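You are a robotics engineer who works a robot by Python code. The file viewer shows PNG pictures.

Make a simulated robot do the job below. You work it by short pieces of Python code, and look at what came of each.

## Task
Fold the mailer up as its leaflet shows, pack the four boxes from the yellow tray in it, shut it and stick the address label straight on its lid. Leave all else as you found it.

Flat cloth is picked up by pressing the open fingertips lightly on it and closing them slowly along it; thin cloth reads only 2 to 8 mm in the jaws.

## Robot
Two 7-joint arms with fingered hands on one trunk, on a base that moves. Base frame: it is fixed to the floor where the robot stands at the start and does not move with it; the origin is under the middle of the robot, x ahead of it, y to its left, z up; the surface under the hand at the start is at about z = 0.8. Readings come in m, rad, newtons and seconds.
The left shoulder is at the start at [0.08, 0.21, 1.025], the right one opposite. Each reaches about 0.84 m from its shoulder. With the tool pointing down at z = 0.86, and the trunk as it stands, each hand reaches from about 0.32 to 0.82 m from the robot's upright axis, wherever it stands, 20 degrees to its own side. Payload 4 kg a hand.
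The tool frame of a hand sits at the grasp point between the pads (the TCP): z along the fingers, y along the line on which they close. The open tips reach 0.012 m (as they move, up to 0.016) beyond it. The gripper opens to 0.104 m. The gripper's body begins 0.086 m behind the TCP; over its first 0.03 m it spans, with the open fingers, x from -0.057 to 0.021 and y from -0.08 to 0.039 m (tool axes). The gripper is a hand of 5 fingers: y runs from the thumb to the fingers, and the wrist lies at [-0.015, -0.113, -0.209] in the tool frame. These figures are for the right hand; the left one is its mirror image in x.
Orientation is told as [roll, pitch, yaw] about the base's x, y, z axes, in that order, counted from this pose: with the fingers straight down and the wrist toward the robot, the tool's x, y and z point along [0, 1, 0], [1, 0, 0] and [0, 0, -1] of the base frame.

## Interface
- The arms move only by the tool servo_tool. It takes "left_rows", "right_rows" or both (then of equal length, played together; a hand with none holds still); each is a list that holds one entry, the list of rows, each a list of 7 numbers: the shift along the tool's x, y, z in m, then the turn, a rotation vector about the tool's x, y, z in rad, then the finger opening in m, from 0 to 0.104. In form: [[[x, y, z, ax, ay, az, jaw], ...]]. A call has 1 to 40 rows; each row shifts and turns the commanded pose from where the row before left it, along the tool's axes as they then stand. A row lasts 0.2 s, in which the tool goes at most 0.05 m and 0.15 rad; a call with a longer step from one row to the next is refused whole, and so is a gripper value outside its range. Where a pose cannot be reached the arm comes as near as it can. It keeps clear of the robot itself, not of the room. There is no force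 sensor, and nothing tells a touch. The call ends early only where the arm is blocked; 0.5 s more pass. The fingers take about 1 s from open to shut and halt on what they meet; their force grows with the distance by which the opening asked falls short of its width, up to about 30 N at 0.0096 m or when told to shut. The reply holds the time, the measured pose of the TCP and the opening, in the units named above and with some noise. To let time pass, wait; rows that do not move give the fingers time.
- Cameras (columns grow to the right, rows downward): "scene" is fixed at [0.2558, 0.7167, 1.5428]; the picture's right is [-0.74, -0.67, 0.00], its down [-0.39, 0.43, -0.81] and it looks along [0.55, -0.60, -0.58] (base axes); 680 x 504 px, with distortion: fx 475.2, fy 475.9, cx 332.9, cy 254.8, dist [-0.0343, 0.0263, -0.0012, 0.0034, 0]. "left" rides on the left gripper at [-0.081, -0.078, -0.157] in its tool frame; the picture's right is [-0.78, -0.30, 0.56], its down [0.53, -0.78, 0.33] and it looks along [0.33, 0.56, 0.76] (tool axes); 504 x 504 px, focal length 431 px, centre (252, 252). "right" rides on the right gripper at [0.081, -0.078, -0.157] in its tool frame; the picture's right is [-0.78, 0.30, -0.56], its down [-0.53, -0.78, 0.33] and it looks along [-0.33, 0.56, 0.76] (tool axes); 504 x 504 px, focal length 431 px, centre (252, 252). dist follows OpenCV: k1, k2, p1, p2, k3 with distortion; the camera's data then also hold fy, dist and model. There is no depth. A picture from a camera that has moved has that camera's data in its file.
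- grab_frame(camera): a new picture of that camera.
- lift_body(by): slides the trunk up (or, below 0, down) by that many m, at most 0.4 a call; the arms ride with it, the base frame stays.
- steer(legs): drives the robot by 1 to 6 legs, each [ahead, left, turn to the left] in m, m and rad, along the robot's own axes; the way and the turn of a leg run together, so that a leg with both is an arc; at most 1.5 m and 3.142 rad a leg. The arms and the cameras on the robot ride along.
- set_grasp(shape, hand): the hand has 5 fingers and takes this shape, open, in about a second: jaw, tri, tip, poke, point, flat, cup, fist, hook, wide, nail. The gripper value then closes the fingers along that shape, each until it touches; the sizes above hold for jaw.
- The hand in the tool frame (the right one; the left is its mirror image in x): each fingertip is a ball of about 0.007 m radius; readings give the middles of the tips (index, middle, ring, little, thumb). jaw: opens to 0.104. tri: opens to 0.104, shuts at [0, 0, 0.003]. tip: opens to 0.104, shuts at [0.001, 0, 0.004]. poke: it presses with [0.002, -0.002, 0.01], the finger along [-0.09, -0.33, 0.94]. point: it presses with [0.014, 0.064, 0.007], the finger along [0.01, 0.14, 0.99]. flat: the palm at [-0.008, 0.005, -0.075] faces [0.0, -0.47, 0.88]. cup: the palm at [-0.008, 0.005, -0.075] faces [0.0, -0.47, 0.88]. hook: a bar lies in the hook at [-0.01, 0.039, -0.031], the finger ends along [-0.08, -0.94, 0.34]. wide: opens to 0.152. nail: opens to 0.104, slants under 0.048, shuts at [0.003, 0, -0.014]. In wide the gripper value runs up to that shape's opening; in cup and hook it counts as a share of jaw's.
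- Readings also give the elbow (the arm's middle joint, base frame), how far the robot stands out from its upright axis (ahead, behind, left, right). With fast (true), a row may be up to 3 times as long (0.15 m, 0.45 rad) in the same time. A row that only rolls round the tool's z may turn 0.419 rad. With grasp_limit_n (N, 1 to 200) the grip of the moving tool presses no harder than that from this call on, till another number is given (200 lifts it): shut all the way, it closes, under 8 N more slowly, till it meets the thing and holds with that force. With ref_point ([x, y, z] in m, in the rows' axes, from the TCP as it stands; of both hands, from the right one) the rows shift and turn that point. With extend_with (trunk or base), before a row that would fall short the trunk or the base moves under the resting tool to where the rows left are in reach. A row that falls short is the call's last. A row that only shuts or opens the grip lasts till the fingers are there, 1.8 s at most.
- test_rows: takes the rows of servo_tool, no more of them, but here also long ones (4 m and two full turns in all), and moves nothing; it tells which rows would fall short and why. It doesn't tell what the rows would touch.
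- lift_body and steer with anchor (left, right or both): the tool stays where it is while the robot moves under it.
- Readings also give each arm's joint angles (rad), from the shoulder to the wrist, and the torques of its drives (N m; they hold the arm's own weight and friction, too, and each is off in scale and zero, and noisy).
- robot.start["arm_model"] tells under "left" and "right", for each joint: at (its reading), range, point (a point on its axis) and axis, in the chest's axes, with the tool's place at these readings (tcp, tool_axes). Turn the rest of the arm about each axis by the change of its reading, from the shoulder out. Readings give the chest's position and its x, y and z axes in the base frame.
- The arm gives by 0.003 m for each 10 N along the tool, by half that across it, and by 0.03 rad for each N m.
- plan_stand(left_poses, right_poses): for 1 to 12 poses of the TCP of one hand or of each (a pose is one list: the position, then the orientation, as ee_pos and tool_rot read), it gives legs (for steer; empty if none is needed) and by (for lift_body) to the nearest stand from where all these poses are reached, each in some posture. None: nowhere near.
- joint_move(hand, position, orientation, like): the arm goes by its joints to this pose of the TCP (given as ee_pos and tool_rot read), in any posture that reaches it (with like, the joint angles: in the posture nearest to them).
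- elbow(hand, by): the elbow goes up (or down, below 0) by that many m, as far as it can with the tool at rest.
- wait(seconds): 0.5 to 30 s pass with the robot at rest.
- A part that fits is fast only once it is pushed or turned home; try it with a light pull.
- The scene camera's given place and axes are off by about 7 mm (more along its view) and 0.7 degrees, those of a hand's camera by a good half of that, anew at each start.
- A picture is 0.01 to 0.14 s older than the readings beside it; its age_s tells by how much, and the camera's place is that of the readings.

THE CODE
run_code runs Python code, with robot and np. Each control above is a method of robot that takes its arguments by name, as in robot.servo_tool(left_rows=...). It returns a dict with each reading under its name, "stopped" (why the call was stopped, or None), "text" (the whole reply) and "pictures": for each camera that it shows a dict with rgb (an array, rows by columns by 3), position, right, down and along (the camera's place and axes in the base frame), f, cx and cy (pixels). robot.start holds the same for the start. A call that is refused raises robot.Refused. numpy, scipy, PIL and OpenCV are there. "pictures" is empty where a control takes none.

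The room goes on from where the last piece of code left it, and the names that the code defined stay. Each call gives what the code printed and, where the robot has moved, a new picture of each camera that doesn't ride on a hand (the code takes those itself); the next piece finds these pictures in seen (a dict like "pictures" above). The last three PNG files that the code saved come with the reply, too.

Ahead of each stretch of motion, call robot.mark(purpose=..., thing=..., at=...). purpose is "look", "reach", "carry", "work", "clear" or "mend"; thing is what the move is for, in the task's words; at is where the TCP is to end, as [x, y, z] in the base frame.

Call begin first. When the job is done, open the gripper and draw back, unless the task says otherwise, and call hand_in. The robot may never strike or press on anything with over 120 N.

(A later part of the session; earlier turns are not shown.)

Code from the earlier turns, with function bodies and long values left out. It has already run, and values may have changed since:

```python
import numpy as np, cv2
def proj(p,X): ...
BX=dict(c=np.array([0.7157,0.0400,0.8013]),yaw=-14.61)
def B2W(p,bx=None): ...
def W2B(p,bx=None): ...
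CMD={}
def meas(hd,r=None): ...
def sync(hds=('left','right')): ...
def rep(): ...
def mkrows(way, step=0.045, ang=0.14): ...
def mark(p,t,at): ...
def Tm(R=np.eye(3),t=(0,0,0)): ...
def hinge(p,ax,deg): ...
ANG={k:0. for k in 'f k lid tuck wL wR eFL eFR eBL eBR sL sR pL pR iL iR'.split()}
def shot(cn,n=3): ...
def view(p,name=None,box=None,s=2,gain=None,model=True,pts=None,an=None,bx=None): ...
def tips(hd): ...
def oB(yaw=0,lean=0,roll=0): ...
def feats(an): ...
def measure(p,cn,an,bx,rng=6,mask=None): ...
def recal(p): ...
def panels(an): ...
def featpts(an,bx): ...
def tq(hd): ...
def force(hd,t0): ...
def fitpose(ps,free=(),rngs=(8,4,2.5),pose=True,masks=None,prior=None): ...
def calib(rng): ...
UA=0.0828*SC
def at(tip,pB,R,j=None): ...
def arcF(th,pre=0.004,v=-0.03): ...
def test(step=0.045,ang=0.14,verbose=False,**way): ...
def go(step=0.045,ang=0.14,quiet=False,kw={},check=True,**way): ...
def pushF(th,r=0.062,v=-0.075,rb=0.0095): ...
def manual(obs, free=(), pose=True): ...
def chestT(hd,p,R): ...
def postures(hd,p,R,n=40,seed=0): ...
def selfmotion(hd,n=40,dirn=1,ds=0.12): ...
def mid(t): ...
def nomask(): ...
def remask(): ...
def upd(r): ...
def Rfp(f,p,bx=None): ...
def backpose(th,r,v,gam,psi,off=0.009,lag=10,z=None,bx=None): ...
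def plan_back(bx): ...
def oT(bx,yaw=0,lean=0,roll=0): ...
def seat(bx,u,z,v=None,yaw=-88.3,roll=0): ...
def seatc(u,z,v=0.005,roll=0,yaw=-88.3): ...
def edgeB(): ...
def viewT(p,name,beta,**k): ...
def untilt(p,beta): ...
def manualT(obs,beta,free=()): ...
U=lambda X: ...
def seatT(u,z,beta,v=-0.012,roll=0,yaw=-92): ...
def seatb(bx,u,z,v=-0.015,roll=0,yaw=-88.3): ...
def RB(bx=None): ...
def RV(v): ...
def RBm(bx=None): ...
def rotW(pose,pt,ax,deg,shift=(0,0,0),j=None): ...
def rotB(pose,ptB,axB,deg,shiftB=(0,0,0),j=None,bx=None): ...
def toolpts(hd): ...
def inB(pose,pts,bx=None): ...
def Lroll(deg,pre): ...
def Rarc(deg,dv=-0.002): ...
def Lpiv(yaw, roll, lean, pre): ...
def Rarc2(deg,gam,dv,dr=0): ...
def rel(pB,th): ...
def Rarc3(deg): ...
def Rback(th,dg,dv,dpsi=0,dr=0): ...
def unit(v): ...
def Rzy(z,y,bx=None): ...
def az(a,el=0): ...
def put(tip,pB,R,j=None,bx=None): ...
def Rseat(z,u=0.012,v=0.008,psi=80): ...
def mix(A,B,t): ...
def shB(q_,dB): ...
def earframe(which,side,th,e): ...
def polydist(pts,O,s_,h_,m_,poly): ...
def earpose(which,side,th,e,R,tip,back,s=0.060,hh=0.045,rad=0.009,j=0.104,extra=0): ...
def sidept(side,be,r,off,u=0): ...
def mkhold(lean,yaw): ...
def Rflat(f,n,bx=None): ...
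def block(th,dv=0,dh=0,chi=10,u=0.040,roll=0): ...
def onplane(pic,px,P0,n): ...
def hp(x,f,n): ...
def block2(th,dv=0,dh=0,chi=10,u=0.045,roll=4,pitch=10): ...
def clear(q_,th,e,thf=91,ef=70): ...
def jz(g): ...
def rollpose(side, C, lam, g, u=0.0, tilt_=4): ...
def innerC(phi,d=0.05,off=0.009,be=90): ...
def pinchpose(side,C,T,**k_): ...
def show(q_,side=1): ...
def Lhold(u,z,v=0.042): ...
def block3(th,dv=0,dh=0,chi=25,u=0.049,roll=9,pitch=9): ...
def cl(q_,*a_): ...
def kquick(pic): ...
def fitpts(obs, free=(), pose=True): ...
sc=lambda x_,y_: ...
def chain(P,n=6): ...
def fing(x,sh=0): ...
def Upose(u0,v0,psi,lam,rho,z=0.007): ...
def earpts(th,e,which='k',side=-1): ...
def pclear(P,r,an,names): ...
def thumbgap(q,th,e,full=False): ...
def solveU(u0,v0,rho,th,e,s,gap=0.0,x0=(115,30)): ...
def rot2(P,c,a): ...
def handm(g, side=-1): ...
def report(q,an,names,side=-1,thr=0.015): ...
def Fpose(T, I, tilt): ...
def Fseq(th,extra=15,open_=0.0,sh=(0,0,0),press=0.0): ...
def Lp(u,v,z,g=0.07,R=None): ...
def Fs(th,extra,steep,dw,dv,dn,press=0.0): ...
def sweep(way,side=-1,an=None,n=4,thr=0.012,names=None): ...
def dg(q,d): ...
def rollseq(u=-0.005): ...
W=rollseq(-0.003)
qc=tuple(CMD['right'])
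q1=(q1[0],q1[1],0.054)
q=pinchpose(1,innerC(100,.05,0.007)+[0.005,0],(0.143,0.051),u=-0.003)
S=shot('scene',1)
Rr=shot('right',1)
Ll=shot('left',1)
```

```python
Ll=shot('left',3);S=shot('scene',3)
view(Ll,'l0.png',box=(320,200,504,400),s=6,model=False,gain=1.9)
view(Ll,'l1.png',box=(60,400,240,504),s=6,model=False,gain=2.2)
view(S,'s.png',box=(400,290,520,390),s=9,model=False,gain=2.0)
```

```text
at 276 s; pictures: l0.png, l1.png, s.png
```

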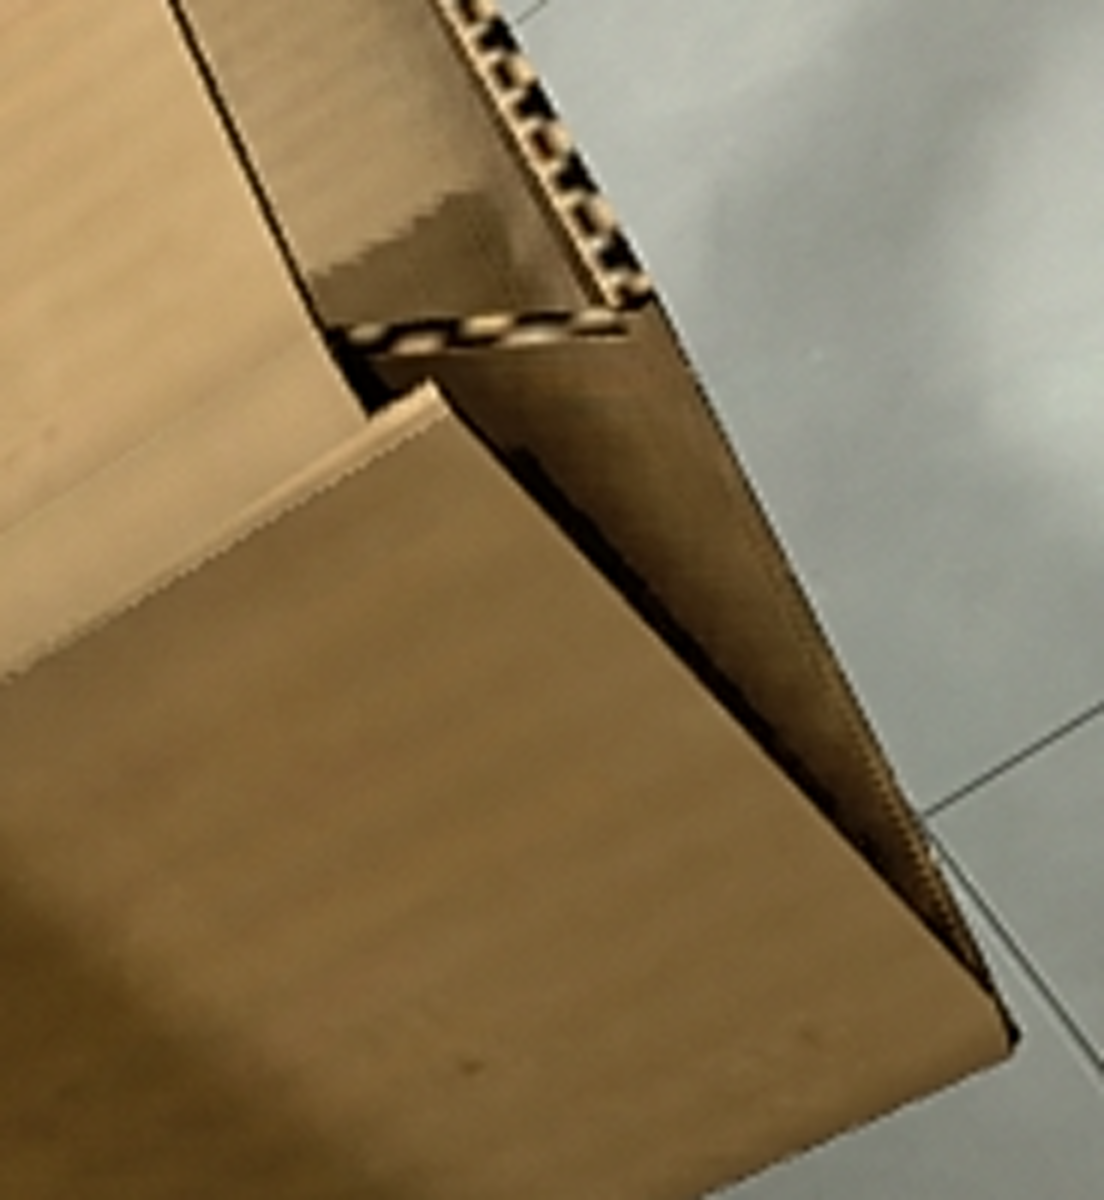

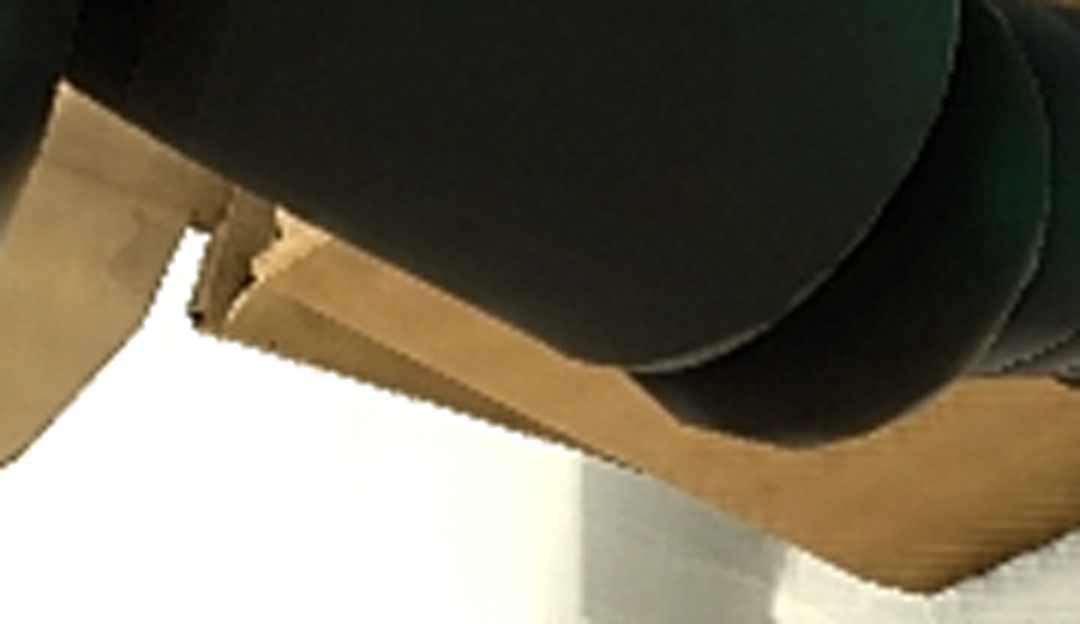

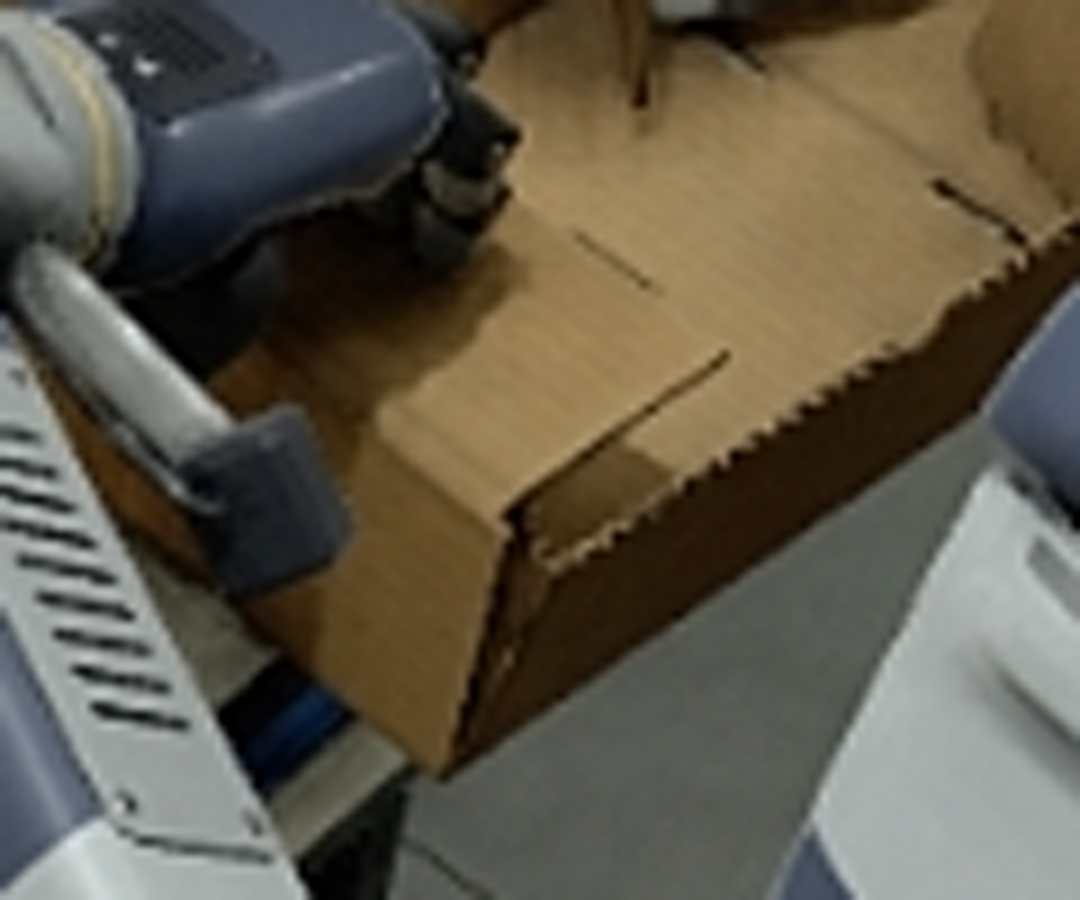

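```python
ANG.update(pL=70,iL=20)
obs=[(Ll,'sL',1,(392.0,266.0)),(Ll,'sL',0,(488,373)),(Ll,'sL',2,(104,447)),(Ll,'sL',3,(214.5,498)),(Ll,'k',2,(92.5,453.2)),(Ll,'f',7,(424.5,249)),(Ll,'f',1,(320,60.5)),(Ll,'iL',1,(336,171.5)),(S,'iL',1,(480.5,329)),(S,'sL',0,(448.5,375.5)),(S,'sL',1,(455,347.5)),(S,'f',7,(460.5,352))]
fitpts(obs,free=('sL','f','k','iL','pL'))
for e in (95,105,115,125,135):
    o,ds,dh,nn=earframe('f',1,ANG['f'],e)
    print(e,np.round([np.ravel(proj(Ll,B2W(o+s_*ds+0.0728*dh))) for s_ in (0.001,0.016)],1).tolist())
print('seen',(320+620/6-.5,200+325/6-.5),(320+335/6-.5,200+345/6-.5))
print(np.round([W2B(p) for p in tips('left')],4))
```

```text
{'c': array([ 0.5536, -0.0477,  0.8022]), 'yaw': np.float64(-11.15772013473602)} {'sL': np.float64(91.7), 'f': np.float64(80.6), 'k': np.float64(81.0), 'iL': np.float64(-0.0), 'pL': np.float64(88.3)} [-0.6  2.1  1.  -0.6  0.6 -1.7  0.6 -0.1  0.4  0.4  0.6  0.1 -2.5 -1.2 -0.6  0.7 -0.5 -0.6  0.3  0.1  0.7  0.7  0.4  0.4]
95 [[425.1, 255.9], [382.7, 272.6]]
105 [[425.0, 255.6], [381.9, 267.0]]
115 [[425.0, 255.2], [382.4, 261.2]]
125 [[425.1, 254.8], [384.2, 255.3]]
135 [[425.3, 254.4], [387.3, 249.5]]
seen (422.8333333333333, 253.66666666666666) (375.3333333333333, 257.0)
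[[-0.0183  0.0729  0.0834]
 [-0.0018  0.0738  0.0851]
 [ 0.0145  0.0779  0.0894]
 [ 0.0275  0.0811  0.1017]
 [-0.0146  0.1432  0.0567]]
at 276 s; pictures: none, as the robot has not moved
```

```python
qr=rotB(tuple(CMD['right']),(UA,0,0),(0,1,0),-7,j=CMD['right'][2])
ql=tuple(CMD['left'])
q1=shB(ql,(0,0.004,0));q2=shB(ql,(0,0.006,-0.008));q3=shB(ql,(0,0.007,-0.016))
mark('work','left side wall',q3[0])
go(right=[qr,None,None],left=[q1,q2,q3],step=0.004,ang=0.04)
print(np.round([W2B(p) for p in tips('right')],4));print(np.round([W2B(p) for p in tips('left')],4))
S=shot('scene',1);Rr=shot('right',1);Ll=shot('left',1)
view(S,'s.png',box=(240,130,600,504),s=3,gain=1.2);view(Ll,'l0.png',s=2,model=False,gain=1.8);view(Rr,'r.png',s=2)
```

```text
left B [-0.0136  0.112   0.0689] err mm [-2.3 -6.1 13.9] rot [-2.5 -0.4  0.2] gap 0.0614 q [ 1.36  0.62 -1.63  1.76  1.64 -1.31 -1.36]
right B [ 0.0714 -0.113   0.0133] err mm [ 0.3 -2.1  7.3] rot [0.4 0.8 0.5] gap 0.0325 q [ 1.85  0.78 -2.31  1.59  2.85 -0.45 -1.68]
t 278.5 stopped None base [0.1974, 0.0248, -0.103] chest [0.2005, 0.0252, 1.203]
[[ 0.0955 -0.1025  0.0292]
 [ 0.0953 -0.1152  0.0156]
 [ 0.1015 -0.1276  0.0051]
 [ 0.1073 -0.1469  0.0051]
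 [ 0.0579 -0.1117  0.0095]]
[[-0.0189  0.075   0.0819]
 [-0.0027  0.0738  0.0831]
 [ 0.0143  0.0811  0.0862]
 [ 0.0271  0.0847  0.0985]
 [-0.0146  0.1454  0.0513]]
at 279 s; pictures: scene, s.png, l0.png, r.png
```

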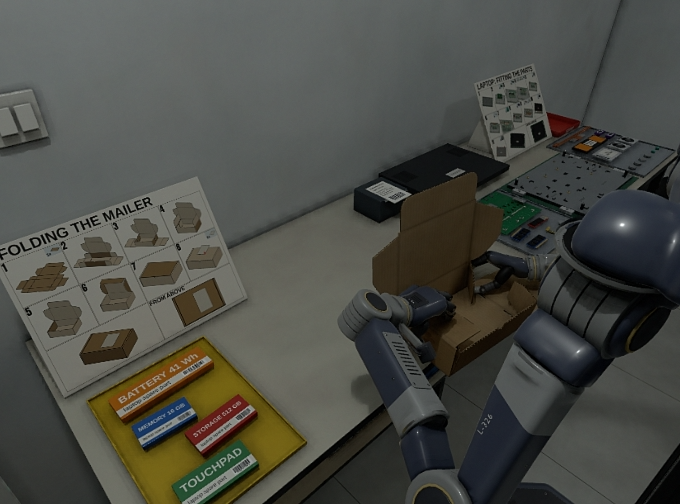

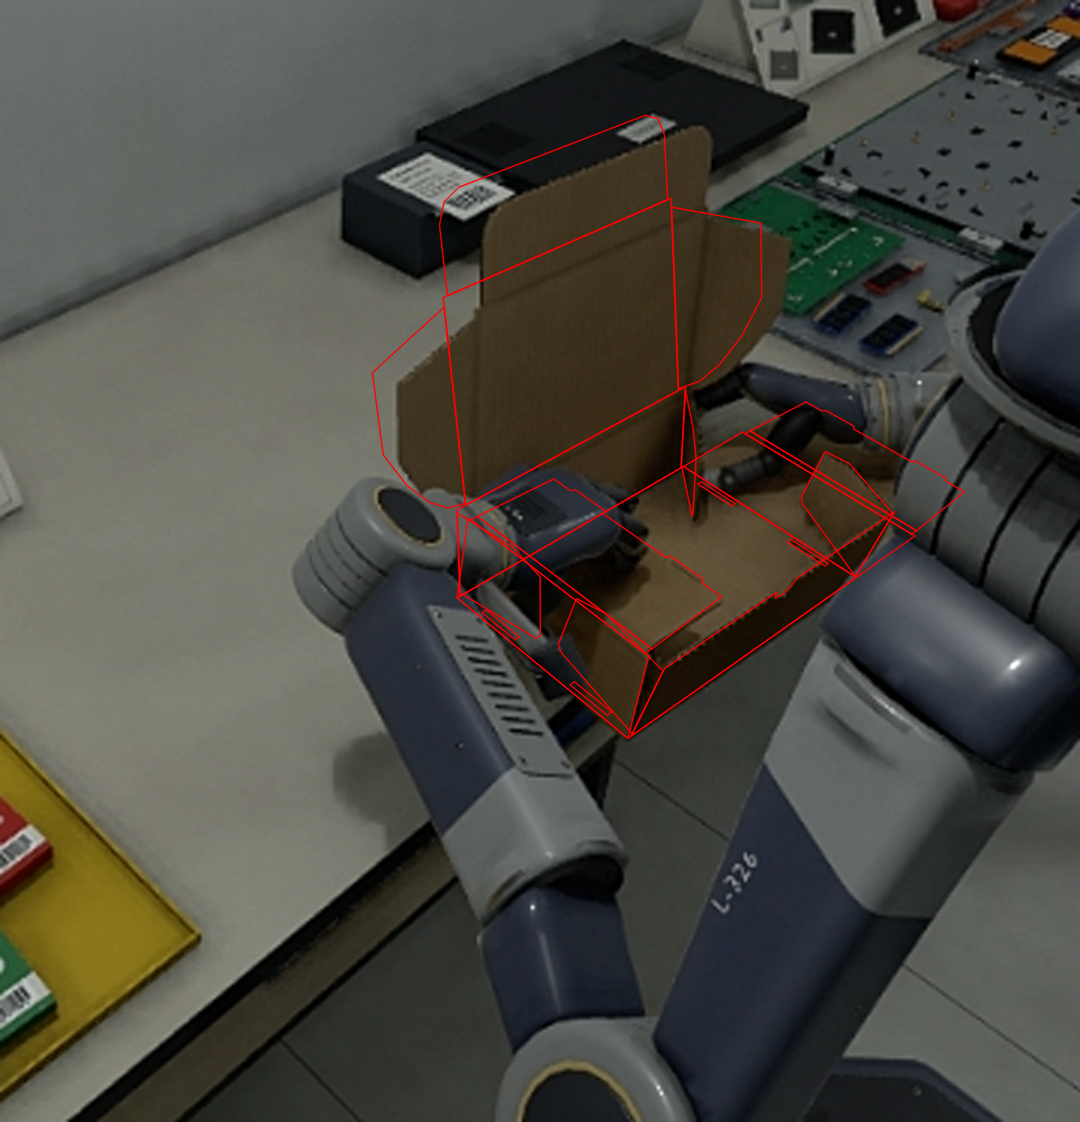

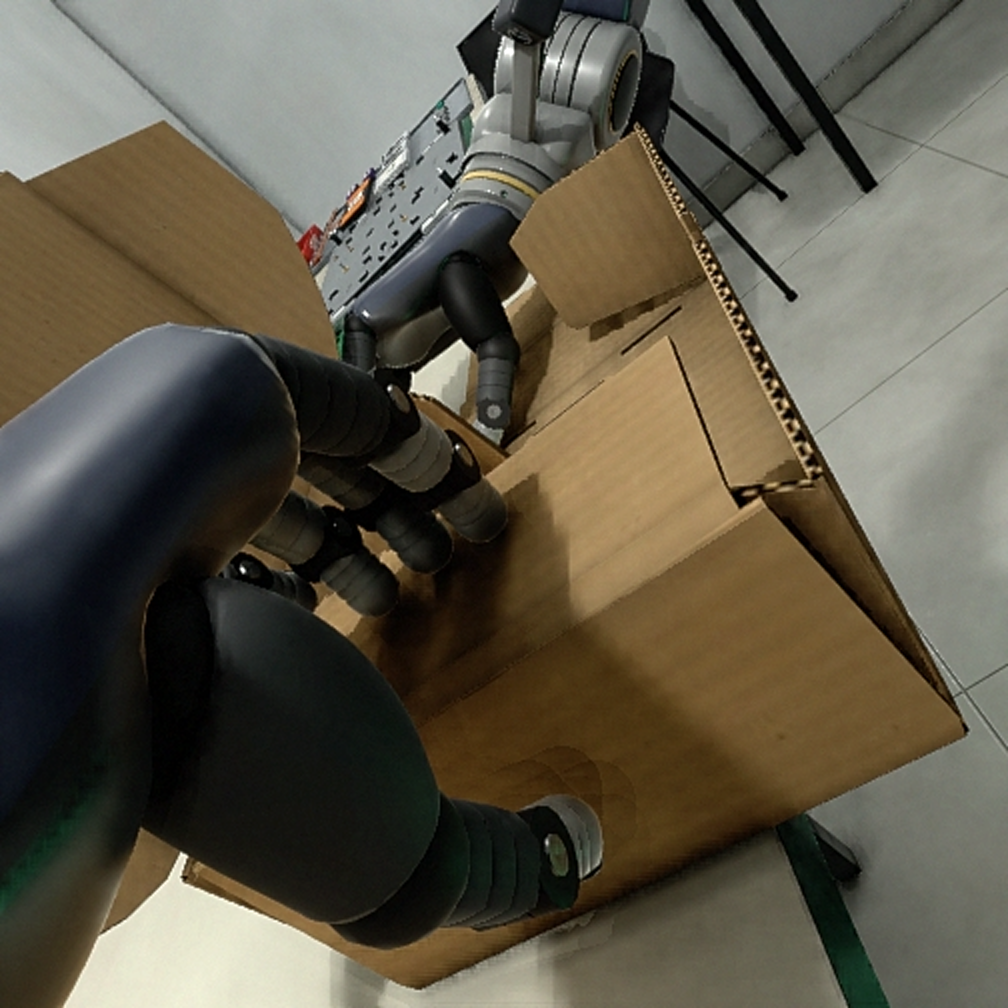

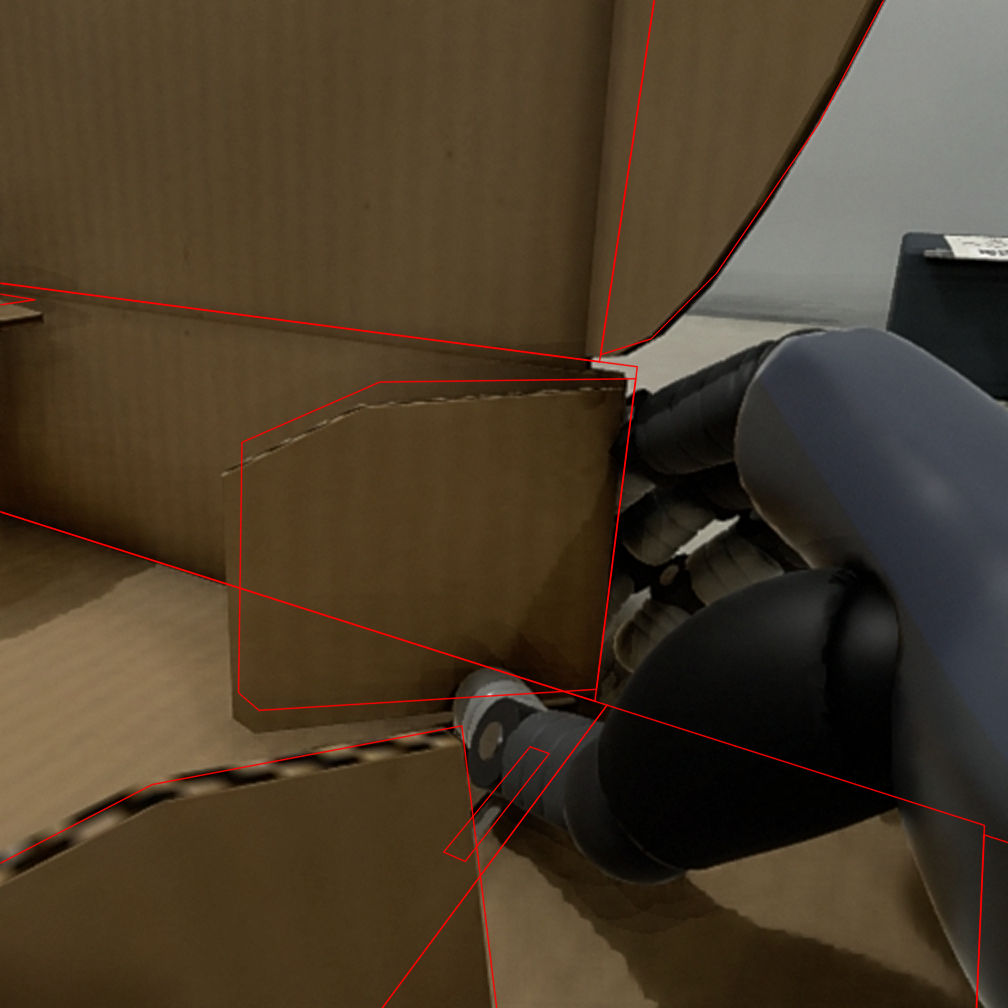

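```python
go(left=[shB(ql,(0,0.007,-0.004))],step=0.006)
Ll=shot('left',3);S=shot('scene',3);Rr=shot('right',2)
view(Ll,'l0.png',box=(320,200,504,400),s=6,model=False,gain=1.9)
view(Ll,'l1.png',box=(70,395,170,475),s=12,model=False,gain=2.2)
view(S,'s.png',box=(370,260,520,390),s=7,model=False,gain=2.0)
print(np.round([W2B(p) for p in tips('left')],4))
```

```text
left B [-0.0144  0.1125  0.0746] err mm [-3.1 -5.6  7.6] rot [-1.6 -0.5  0.2] gap 0.0532 q [ 1.34  0.64 -1.62  1.79  1.63 -1.31 -1.33]
right B [ 0.0713 -0.1107  0.0126] err mm [0.3 0.1 6.6] rot [0.4 0.8 0.6] gap 0.0324 q [ 1.85  0.78 -2.32  1.59  2.85 -0.45 -1.68]
t 279.4 stopped None base [0.1973, 0.0248, -0.103] chest [0.2003, 0.0257, 1.2037]
[[-0.0185  0.0816  0.0833]
 [-0.0031  0.0843  0.0846]
 [ 0.0135  0.0814  0.0914]
 [ 0.0263  0.0848  0.1037]
 [-0.0154  0.1462  0.0576]]
at 279 s; pictures: scene, l0.png, l1.png, s.png
```

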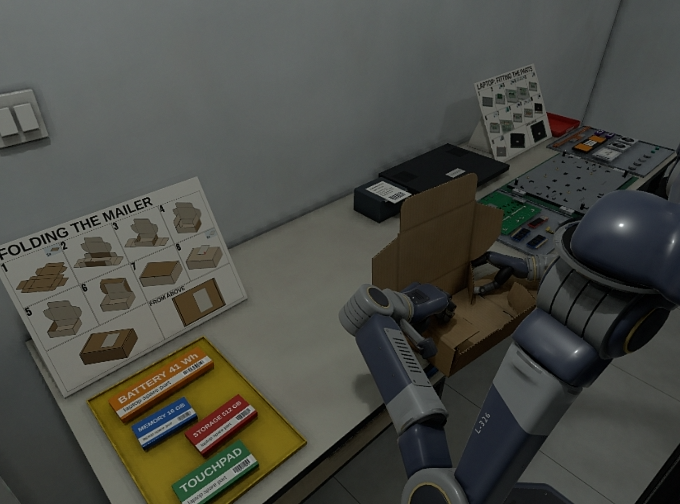

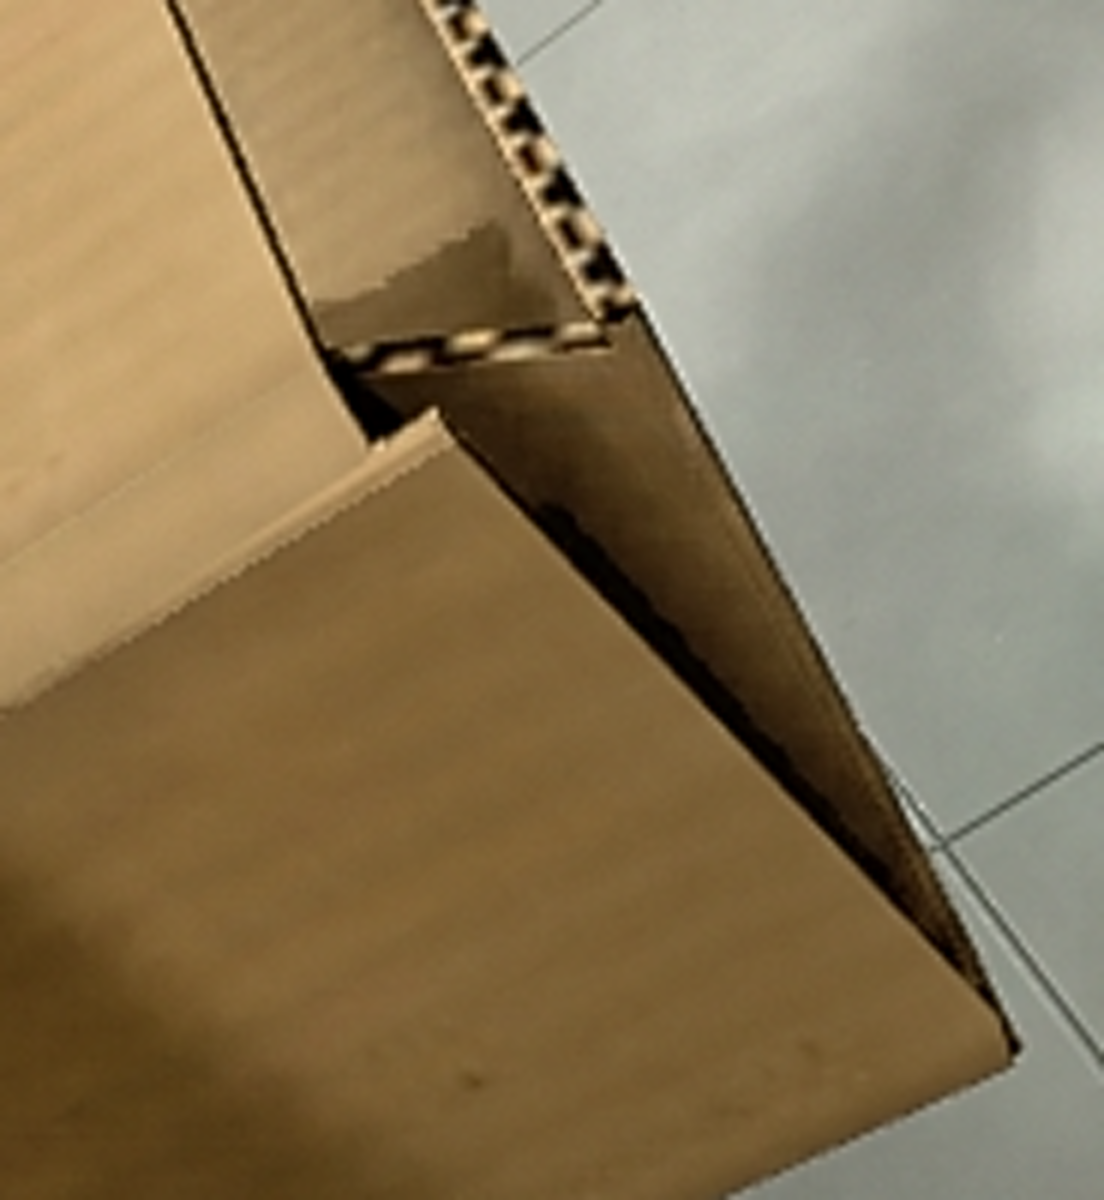

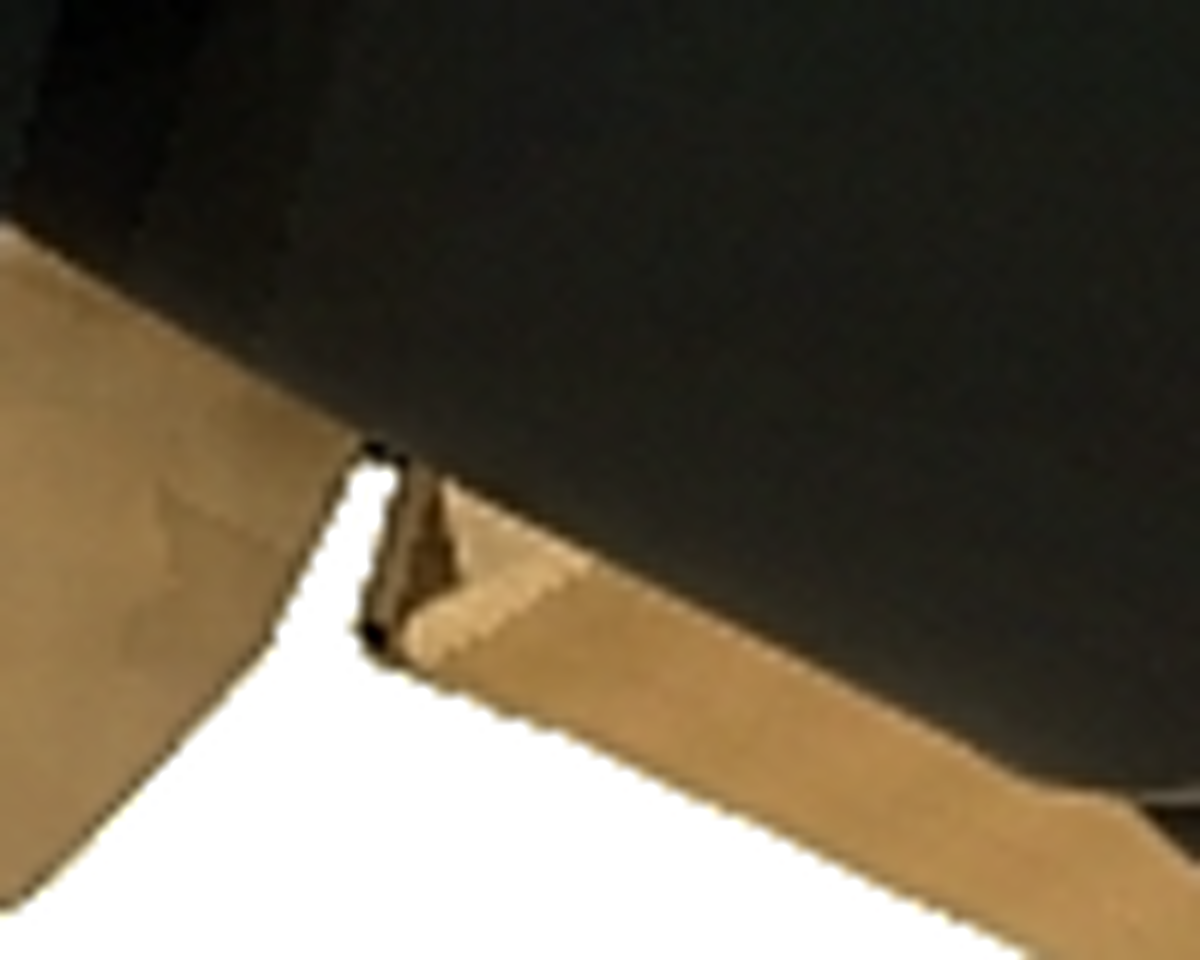

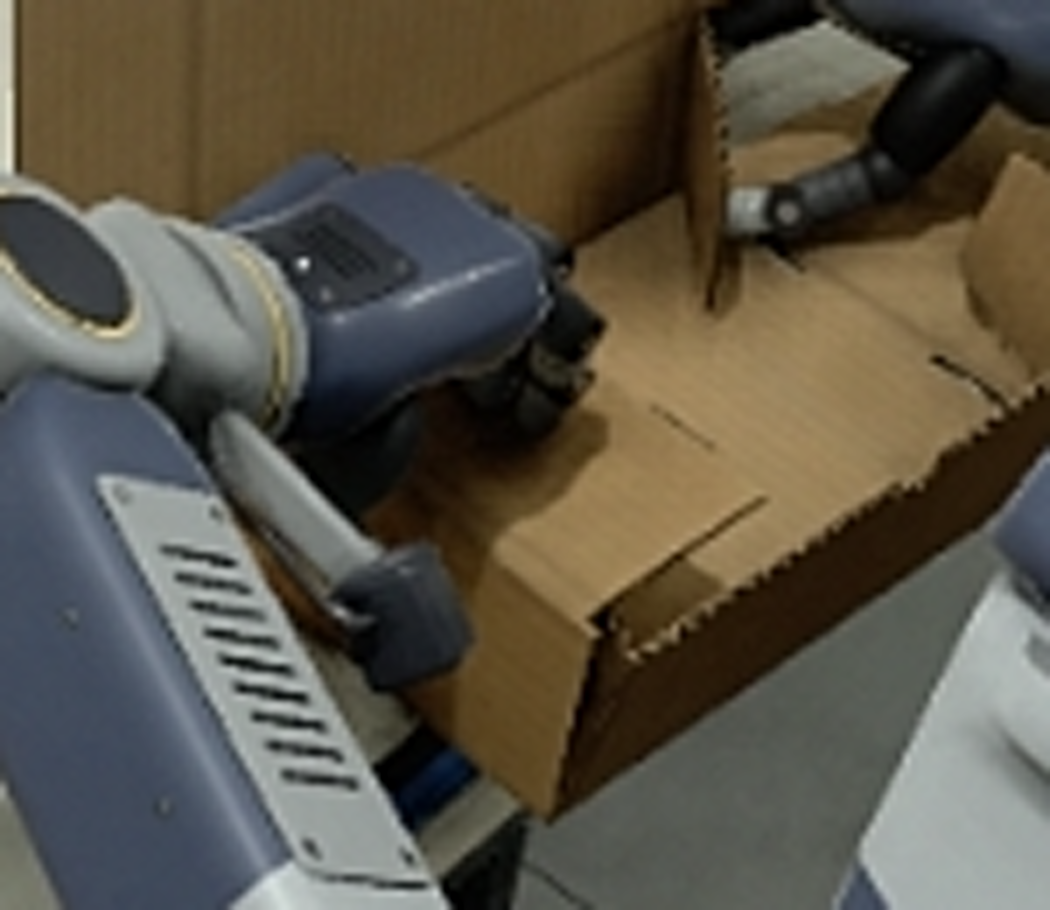

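```python
ANG.update(k=88,f=82,sL=90.5,pL=90,iL=0,eFL=117,eBL=90,lid=-3)
fitpose([S,Rr,Ll],free=('k','lid','f','sL'),rngs=(6,3,2.5));print(edgeB())
view(S,'s.png',box=(240,130,600,504),s=3,gain=1.2);view(Ll,'l.png',s=2)
q=Lhold(-0.005,-0.004);print(q[2],np.round(RBm().T@q[1],2),np.round(inB(q,[[-0.006,0.059,0.003],[0,-0.06,0.002],[-0.003,-0.048,-0.021]]),4))
```

```text
fit [299, 75, 102] {'c': array([ 0.5549, -0.0453,  0.8022]), 'yaw': np.float64(-11.584213208438687)} {'k': 87.7, 'lid': -3.7, 'f': 79.3, 'sL': 94.3} rms 0.85
[[-0.0429  0.1599 -0.0022]
 [-0.0196 -0.0395 -0.0022]]
0.104 [[ 0.37  0.88 -0.29]
 [ 0.93 -0.36  0.12]
 [ 0.   -0.31 -0.95]] [[-0.0049  0.0419 -0.0035]
 [-0.1073  0.0898  0.0342]
 [-0.0912  0.0801  0.0524]]
at 279 s; pictures: s.png, l.png
```

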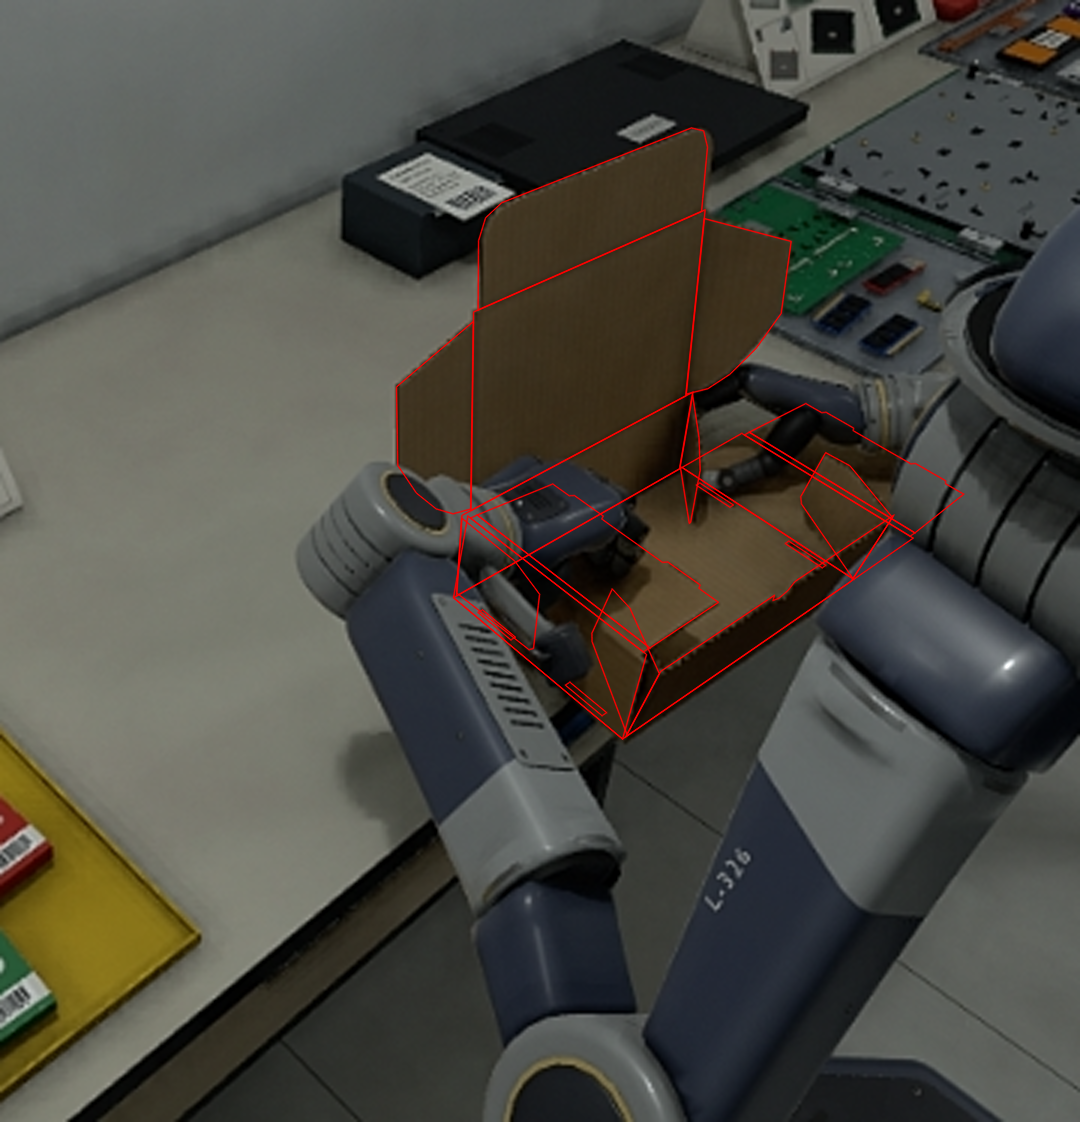

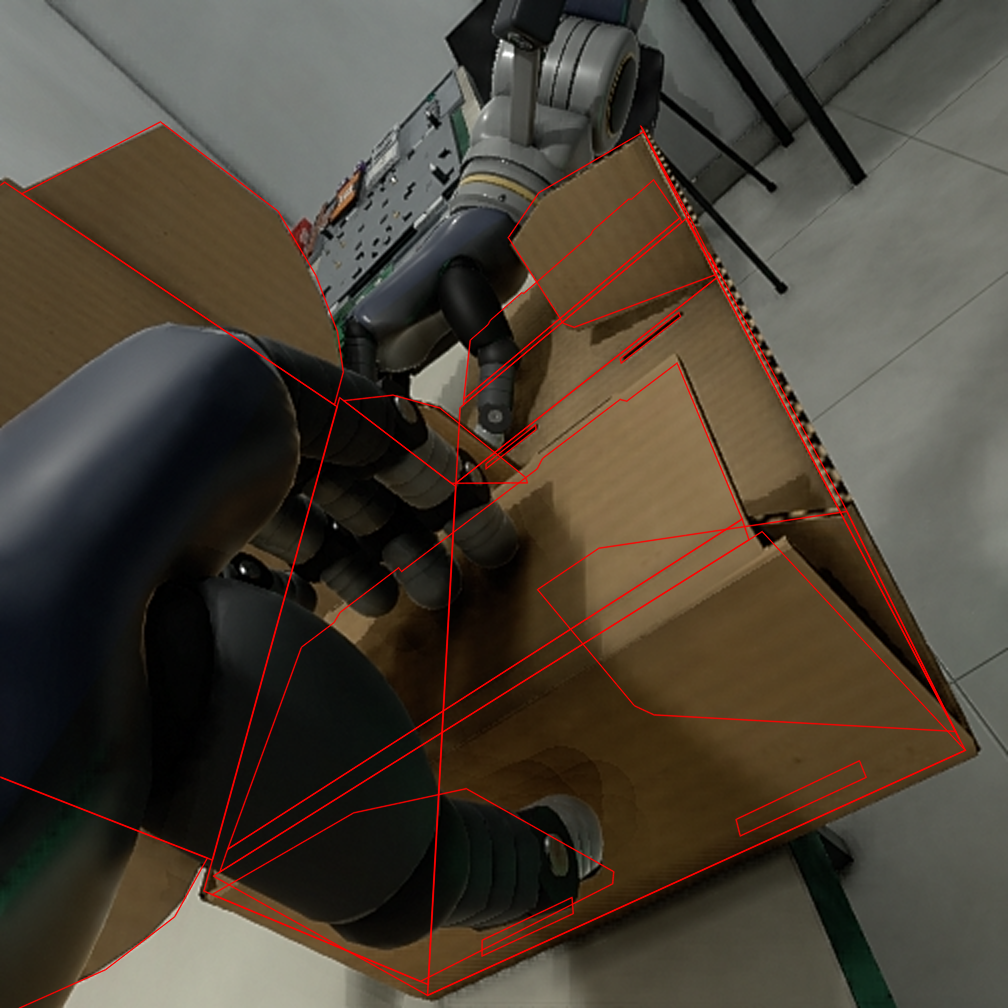

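```python
BX['c'][:2]=(0.5545,-0.046);BX['yaw']=-11.4;ANG.update(sL=90.5,f=80,eFL=117)
def Rhold(u,z,lean,v=-0.03,yaw=12,g=0.104): return put((0.006,0.059,0.0035),(u,v,z),mkhold(lean,yaw),g)
for u0 in (-0.002,-0.007):
  for lean in (42,36,30,24,18):
    q=Rhold(u0,0.007,lean)
    print(u0,lean,'f80',report(q,dict(ANG,f=80,eBR=70),['f','eFR','eBR','lid','k','iL']),'| f91',report(q,dict(ANG,f=91),['f']))
qc=tuple(CMD['right'])
e1=shB(qc,(0,0,0.009));e2=shB(qc,(0.002,-0.008,0.019));e2=(e2[0],e2[1],0.066);e3=shB(qc,(0.0,-0.075,0.045));e3=(e3[0],e3[1],0.07)
H1=Rhold(-0.006,0.105,36,v=-0.06)
e4=shB(mix(e3,H1,0.45),(-0.02,-0.075,0.06));e4=(e4[0],e4[1],0.09)
H2=Rhold(-0.006,0.03,40);H3=Rhold(-0.006,-0.001,38);H4=Rhold(-0.006,-0.004,21)
an=dict(ANG,eBR=70,k=84)
sweep([e2,e3,e4,H1,H2,H3],an=an,names=['k','lid','wR','eFR','f','iL','eBR'])
print(test(right=[e1,e2,e3,e4,H1,H2,H3,H4],verbose=True))
```

```text
-0.002 42 f80 i[tab:2] m[tab:1] r[tab:4] t[f:8@0] | f91 i[tab:2] m[tab:1] r[tab:4] t[f:6@0]
-0.002 36 f80 i[tab:2] m[tab:1] r[tab:4] t[f:-4@0] | f91 i[tab:2] m[tab:1] r[tab:4] t[f:0@2]
-0.002 30 f80 i[tab:2] m[tab:1] r[tab:4] t[f:-6@1] | f91 i[tab:2] m[tab:1] r[tab:4] t[f:-3@4]
-0.002 24 f80 i[tab:2] m[tab:1] r[tab:4] t[f:-7@3] | f91 i[tab:2] m[tab:1] r[tab:4] t[f:-6@5]
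-0.002 18 f80 i[tab:2] m[tab:1] r[tab:5] t[f:-8@4] | f91 i[tab:2] m[tab:1] r[tab:5] t[f:-6@6]
-0.007 42 f80 i[tab:2] m[tab:1] r[tab:4] t[f:6@0] | f91 i[tab:2] m[tab:1] r[tab:4] t[f:7@1]
-0.007 36 f80 i[tab:2] m[tab:1] r[tab:4] t[f:-1@0] | f91 i[tab:2] m[tab:1] r[tab:4] t[f:3@3]
-0.007 30 f80 i[tab:2] m[tab:1] r[tab:4] t[f:-7@2] | f91 i[tab:2] m[tab:1] r[tab:4] t[f:-2@4]
-0.007 24 f80 i[tab:2] m[tab:1] r[tab:4] t[f:-7@4] | f91 i[tab:2] m[tab:1] r[tab:4] t[f:-2@5]
-0.007 18 f80 i[tab:2] m[tab:1] r[tab:5] t[f:-10@5] | f91 i[tab:2] m[tab:1] r[tab:5] t[f:-2@7]
0 0.25 i[k:11@1 eBR:11@1] t[eBR:-6@0 tab:1]
0 0.5 t[eBR:8@0 tab:7]
2 0.5 l[wR:8@8]
4 0.5 i[tab:9] m[tab:8] r[tab:12] t[f:9@0]
4 0.75 i[tab:1] m[tab:1] r[tab:4] t[f:0@0]
4 1.0 i[tab:-6] m[tab:-7] r[tab:-4] l[tab:10] t[f:-6@0]
21 rows: right hand would fall short: row 4 (row 4: joint 1, 5 at its end (1 is at the shoulder); short by 0.036 m and 0.017 rad; another posture of the arm reaches the last pose; with extend_with the robot looks for a place from which the rows are in reach)
False
at 279 s; pictures: scene
```

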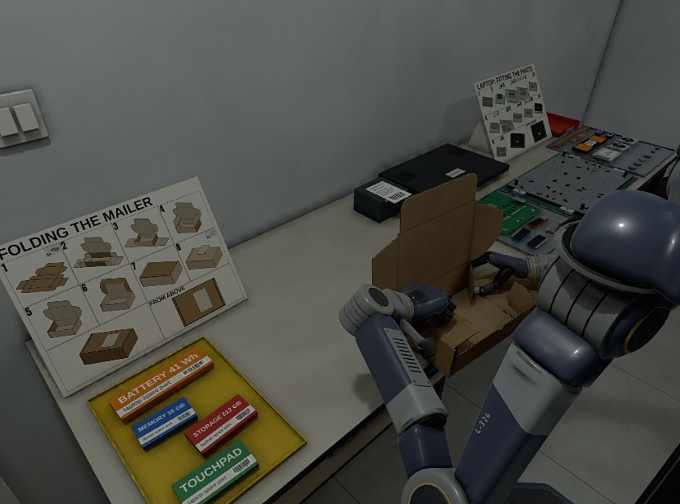

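```python
piv=(0.09,-0.123,0.04)
e1=rotB(qc,piv,(0,1,0),4,shiftB=(0,0,0.007),j=qc[2])
e2=rotB(qc,piv,(0,1,0),14,shiftB=(0.003,-0.008,0.012),j=0.066)
e3=rotB(qc,piv,(0,1,0),30,shiftB=(0.005,-0.075,0.035),j=0.07)
H1=Rhold(-0.006,0.105,38,v=-0.06)
e4=shB(mix(e3,H1,0.5),(-0.012,-0.07,0.055));e4=(e4[0],e4[1],0.09)
H2=Rhold(-0.006,0.03,42);H3=Rhold(-0.005,0.0,40);H4=Rhold(-0.005,-0.004,25)
sweep([e2,e3,e4,H1,H2,H3],an=an,names=['k','lid','wR','eFR','f','iL','eBR'])
print(test(right=[e1,e2,e3,e4,H1,H2,H3,H4],verbose=True))
```

```text
0 0.25 i[k:10@0 eBR:10@0] t[eBR:-6@2]
0 0.5 t[eBR:2@0]
2 0.25 i[wR:10@8] m[wR:7@8]
2 0.5 l[wR:4@8]
4 0.5 i[tab:10] m[tab:9] r[tab:12]
4 0.75 i[tab:2] m[tab:1] r[tab:4] t[f:4@0]
4 1.0 i[tab:-5] m[tab:-6] r[tab:-3] l[tab:11] t[f:-3@0]
18 rows: every row is in reach
True
at 279 s; pictures: scene
```

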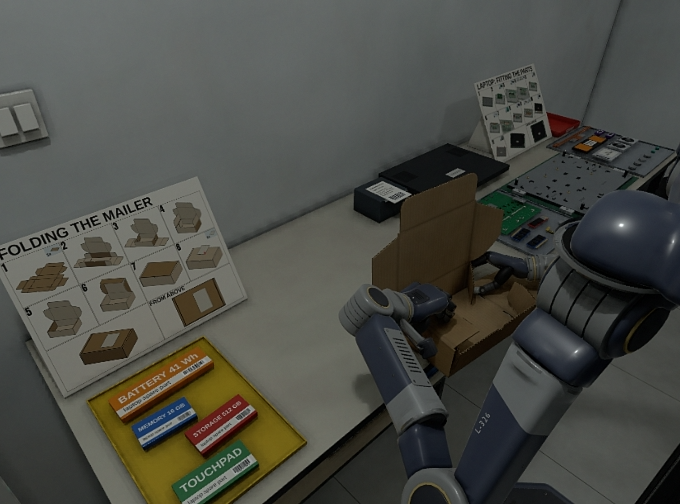

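```python
kw_=dict(v=-0.018,yaw=0)
H1=Rhold(-0.02,0.11,26,v=-0.06,yaw=6)
e4=shB(mix(e3,H1,0.5),(-0.012,-0.07,0.055));e4=(e4[0],e4[1],0.09)
H1b=Rhold(-0.027,0.065,21,**kw_)
H2=Rhold(-0.027,0.013,20,**kw_);H3=Rhold(-0.005,0.011,20,**kw_);H4=Rhold(-0.005,-0.002,20,**kw_)
sweep([e2,e3,e4,H1,H1b,H2],an=an,names=['k','lid','wR','eFR','f','iL','eBR'])
print(report(H3,dict(ANG,f=91),['f','iL','lid','eFR']),np.round(inB(H3,[[0.081,-0.078,-0.157],[-0.015,-0.113,-0.209]]),3))
print(test(right=[e1,e2,e3,e4,H1,H1b,H2,H3,H4],verbose=True))
mark('reach','front wall',H2[0])
go(right=[e1,e2,e3,e4,H1,H1b,H2],step=[0.006,0.008,0.035,0.045,0.045,0.04,0.03],ang=0.13)
print(np.round([W2B(p) for p in tips('right')],4));print(np.round([W2B(p) for p in tips('left')],4))
S=shot('scene',1);Rr=shot('right',1);Ll=shot('left',1)
view(S,'s.png',box=(240,130,600,504),s=3,gain=1.2);view(Ll,'l.png',s=2,gain=1.6);view(Rr,'r.png',s=2,gain=1.6)
```

```text
0 0.25 i[k:10@0 eBR:10@0] t[eBR:-6@2]
0 0.5 t[eBR:2@0]
4 1.0 i[tab:8] m[tab:7] r[tab:11] t[f:8@6]
i[tab:6] m[tab:5] r[tab:9] t[f:0@6] [[-0.079  0.057  0.209]
 [-0.094 -0.039  0.27 ]]
19 rows: every row is in reach
True
left B [-0.0158  0.1146  0.0718] err mm [-3.5 -1.6  4.8] rot [-1.  -0.2 -0.1] gap 0.0576 q [ 1.34  0.64 -1.62  1.78  1.62 -1.32 -1.33]
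right B [-0.0827 -0.0237  0.0384] err mm [-1.5  0.3  1.9] rot [-0.1  0.5 -0.2] gap 0.0977 q [ 0.31  1.46 -2.12  2.14  0.89 -1.33  2.13]
t 285.3 stopped None base [0.1973, 0.0248, -0.103] chest [0.2029, 0.0257, 1.206]
[[-0.0308 -0.0182  0.016 ]
 [-0.0296 -0.0349  0.0139]
 [-0.0278 -0.052   0.0166]
 [-0.0221 -0.0671  0.0362]
 [-0.1386 -0.0234  0.0568]]
[[-0.021   0.0801  0.0814]
 [-0.0042  0.08    0.0828]
 [ 0.0122  0.0834  0.0881]
 [ 0.0251  0.0866  0.1004]
 [-0.0169  0.1485  0.0551]]
at 286 s; pictures: scene, s.png, l.png, r.png
```

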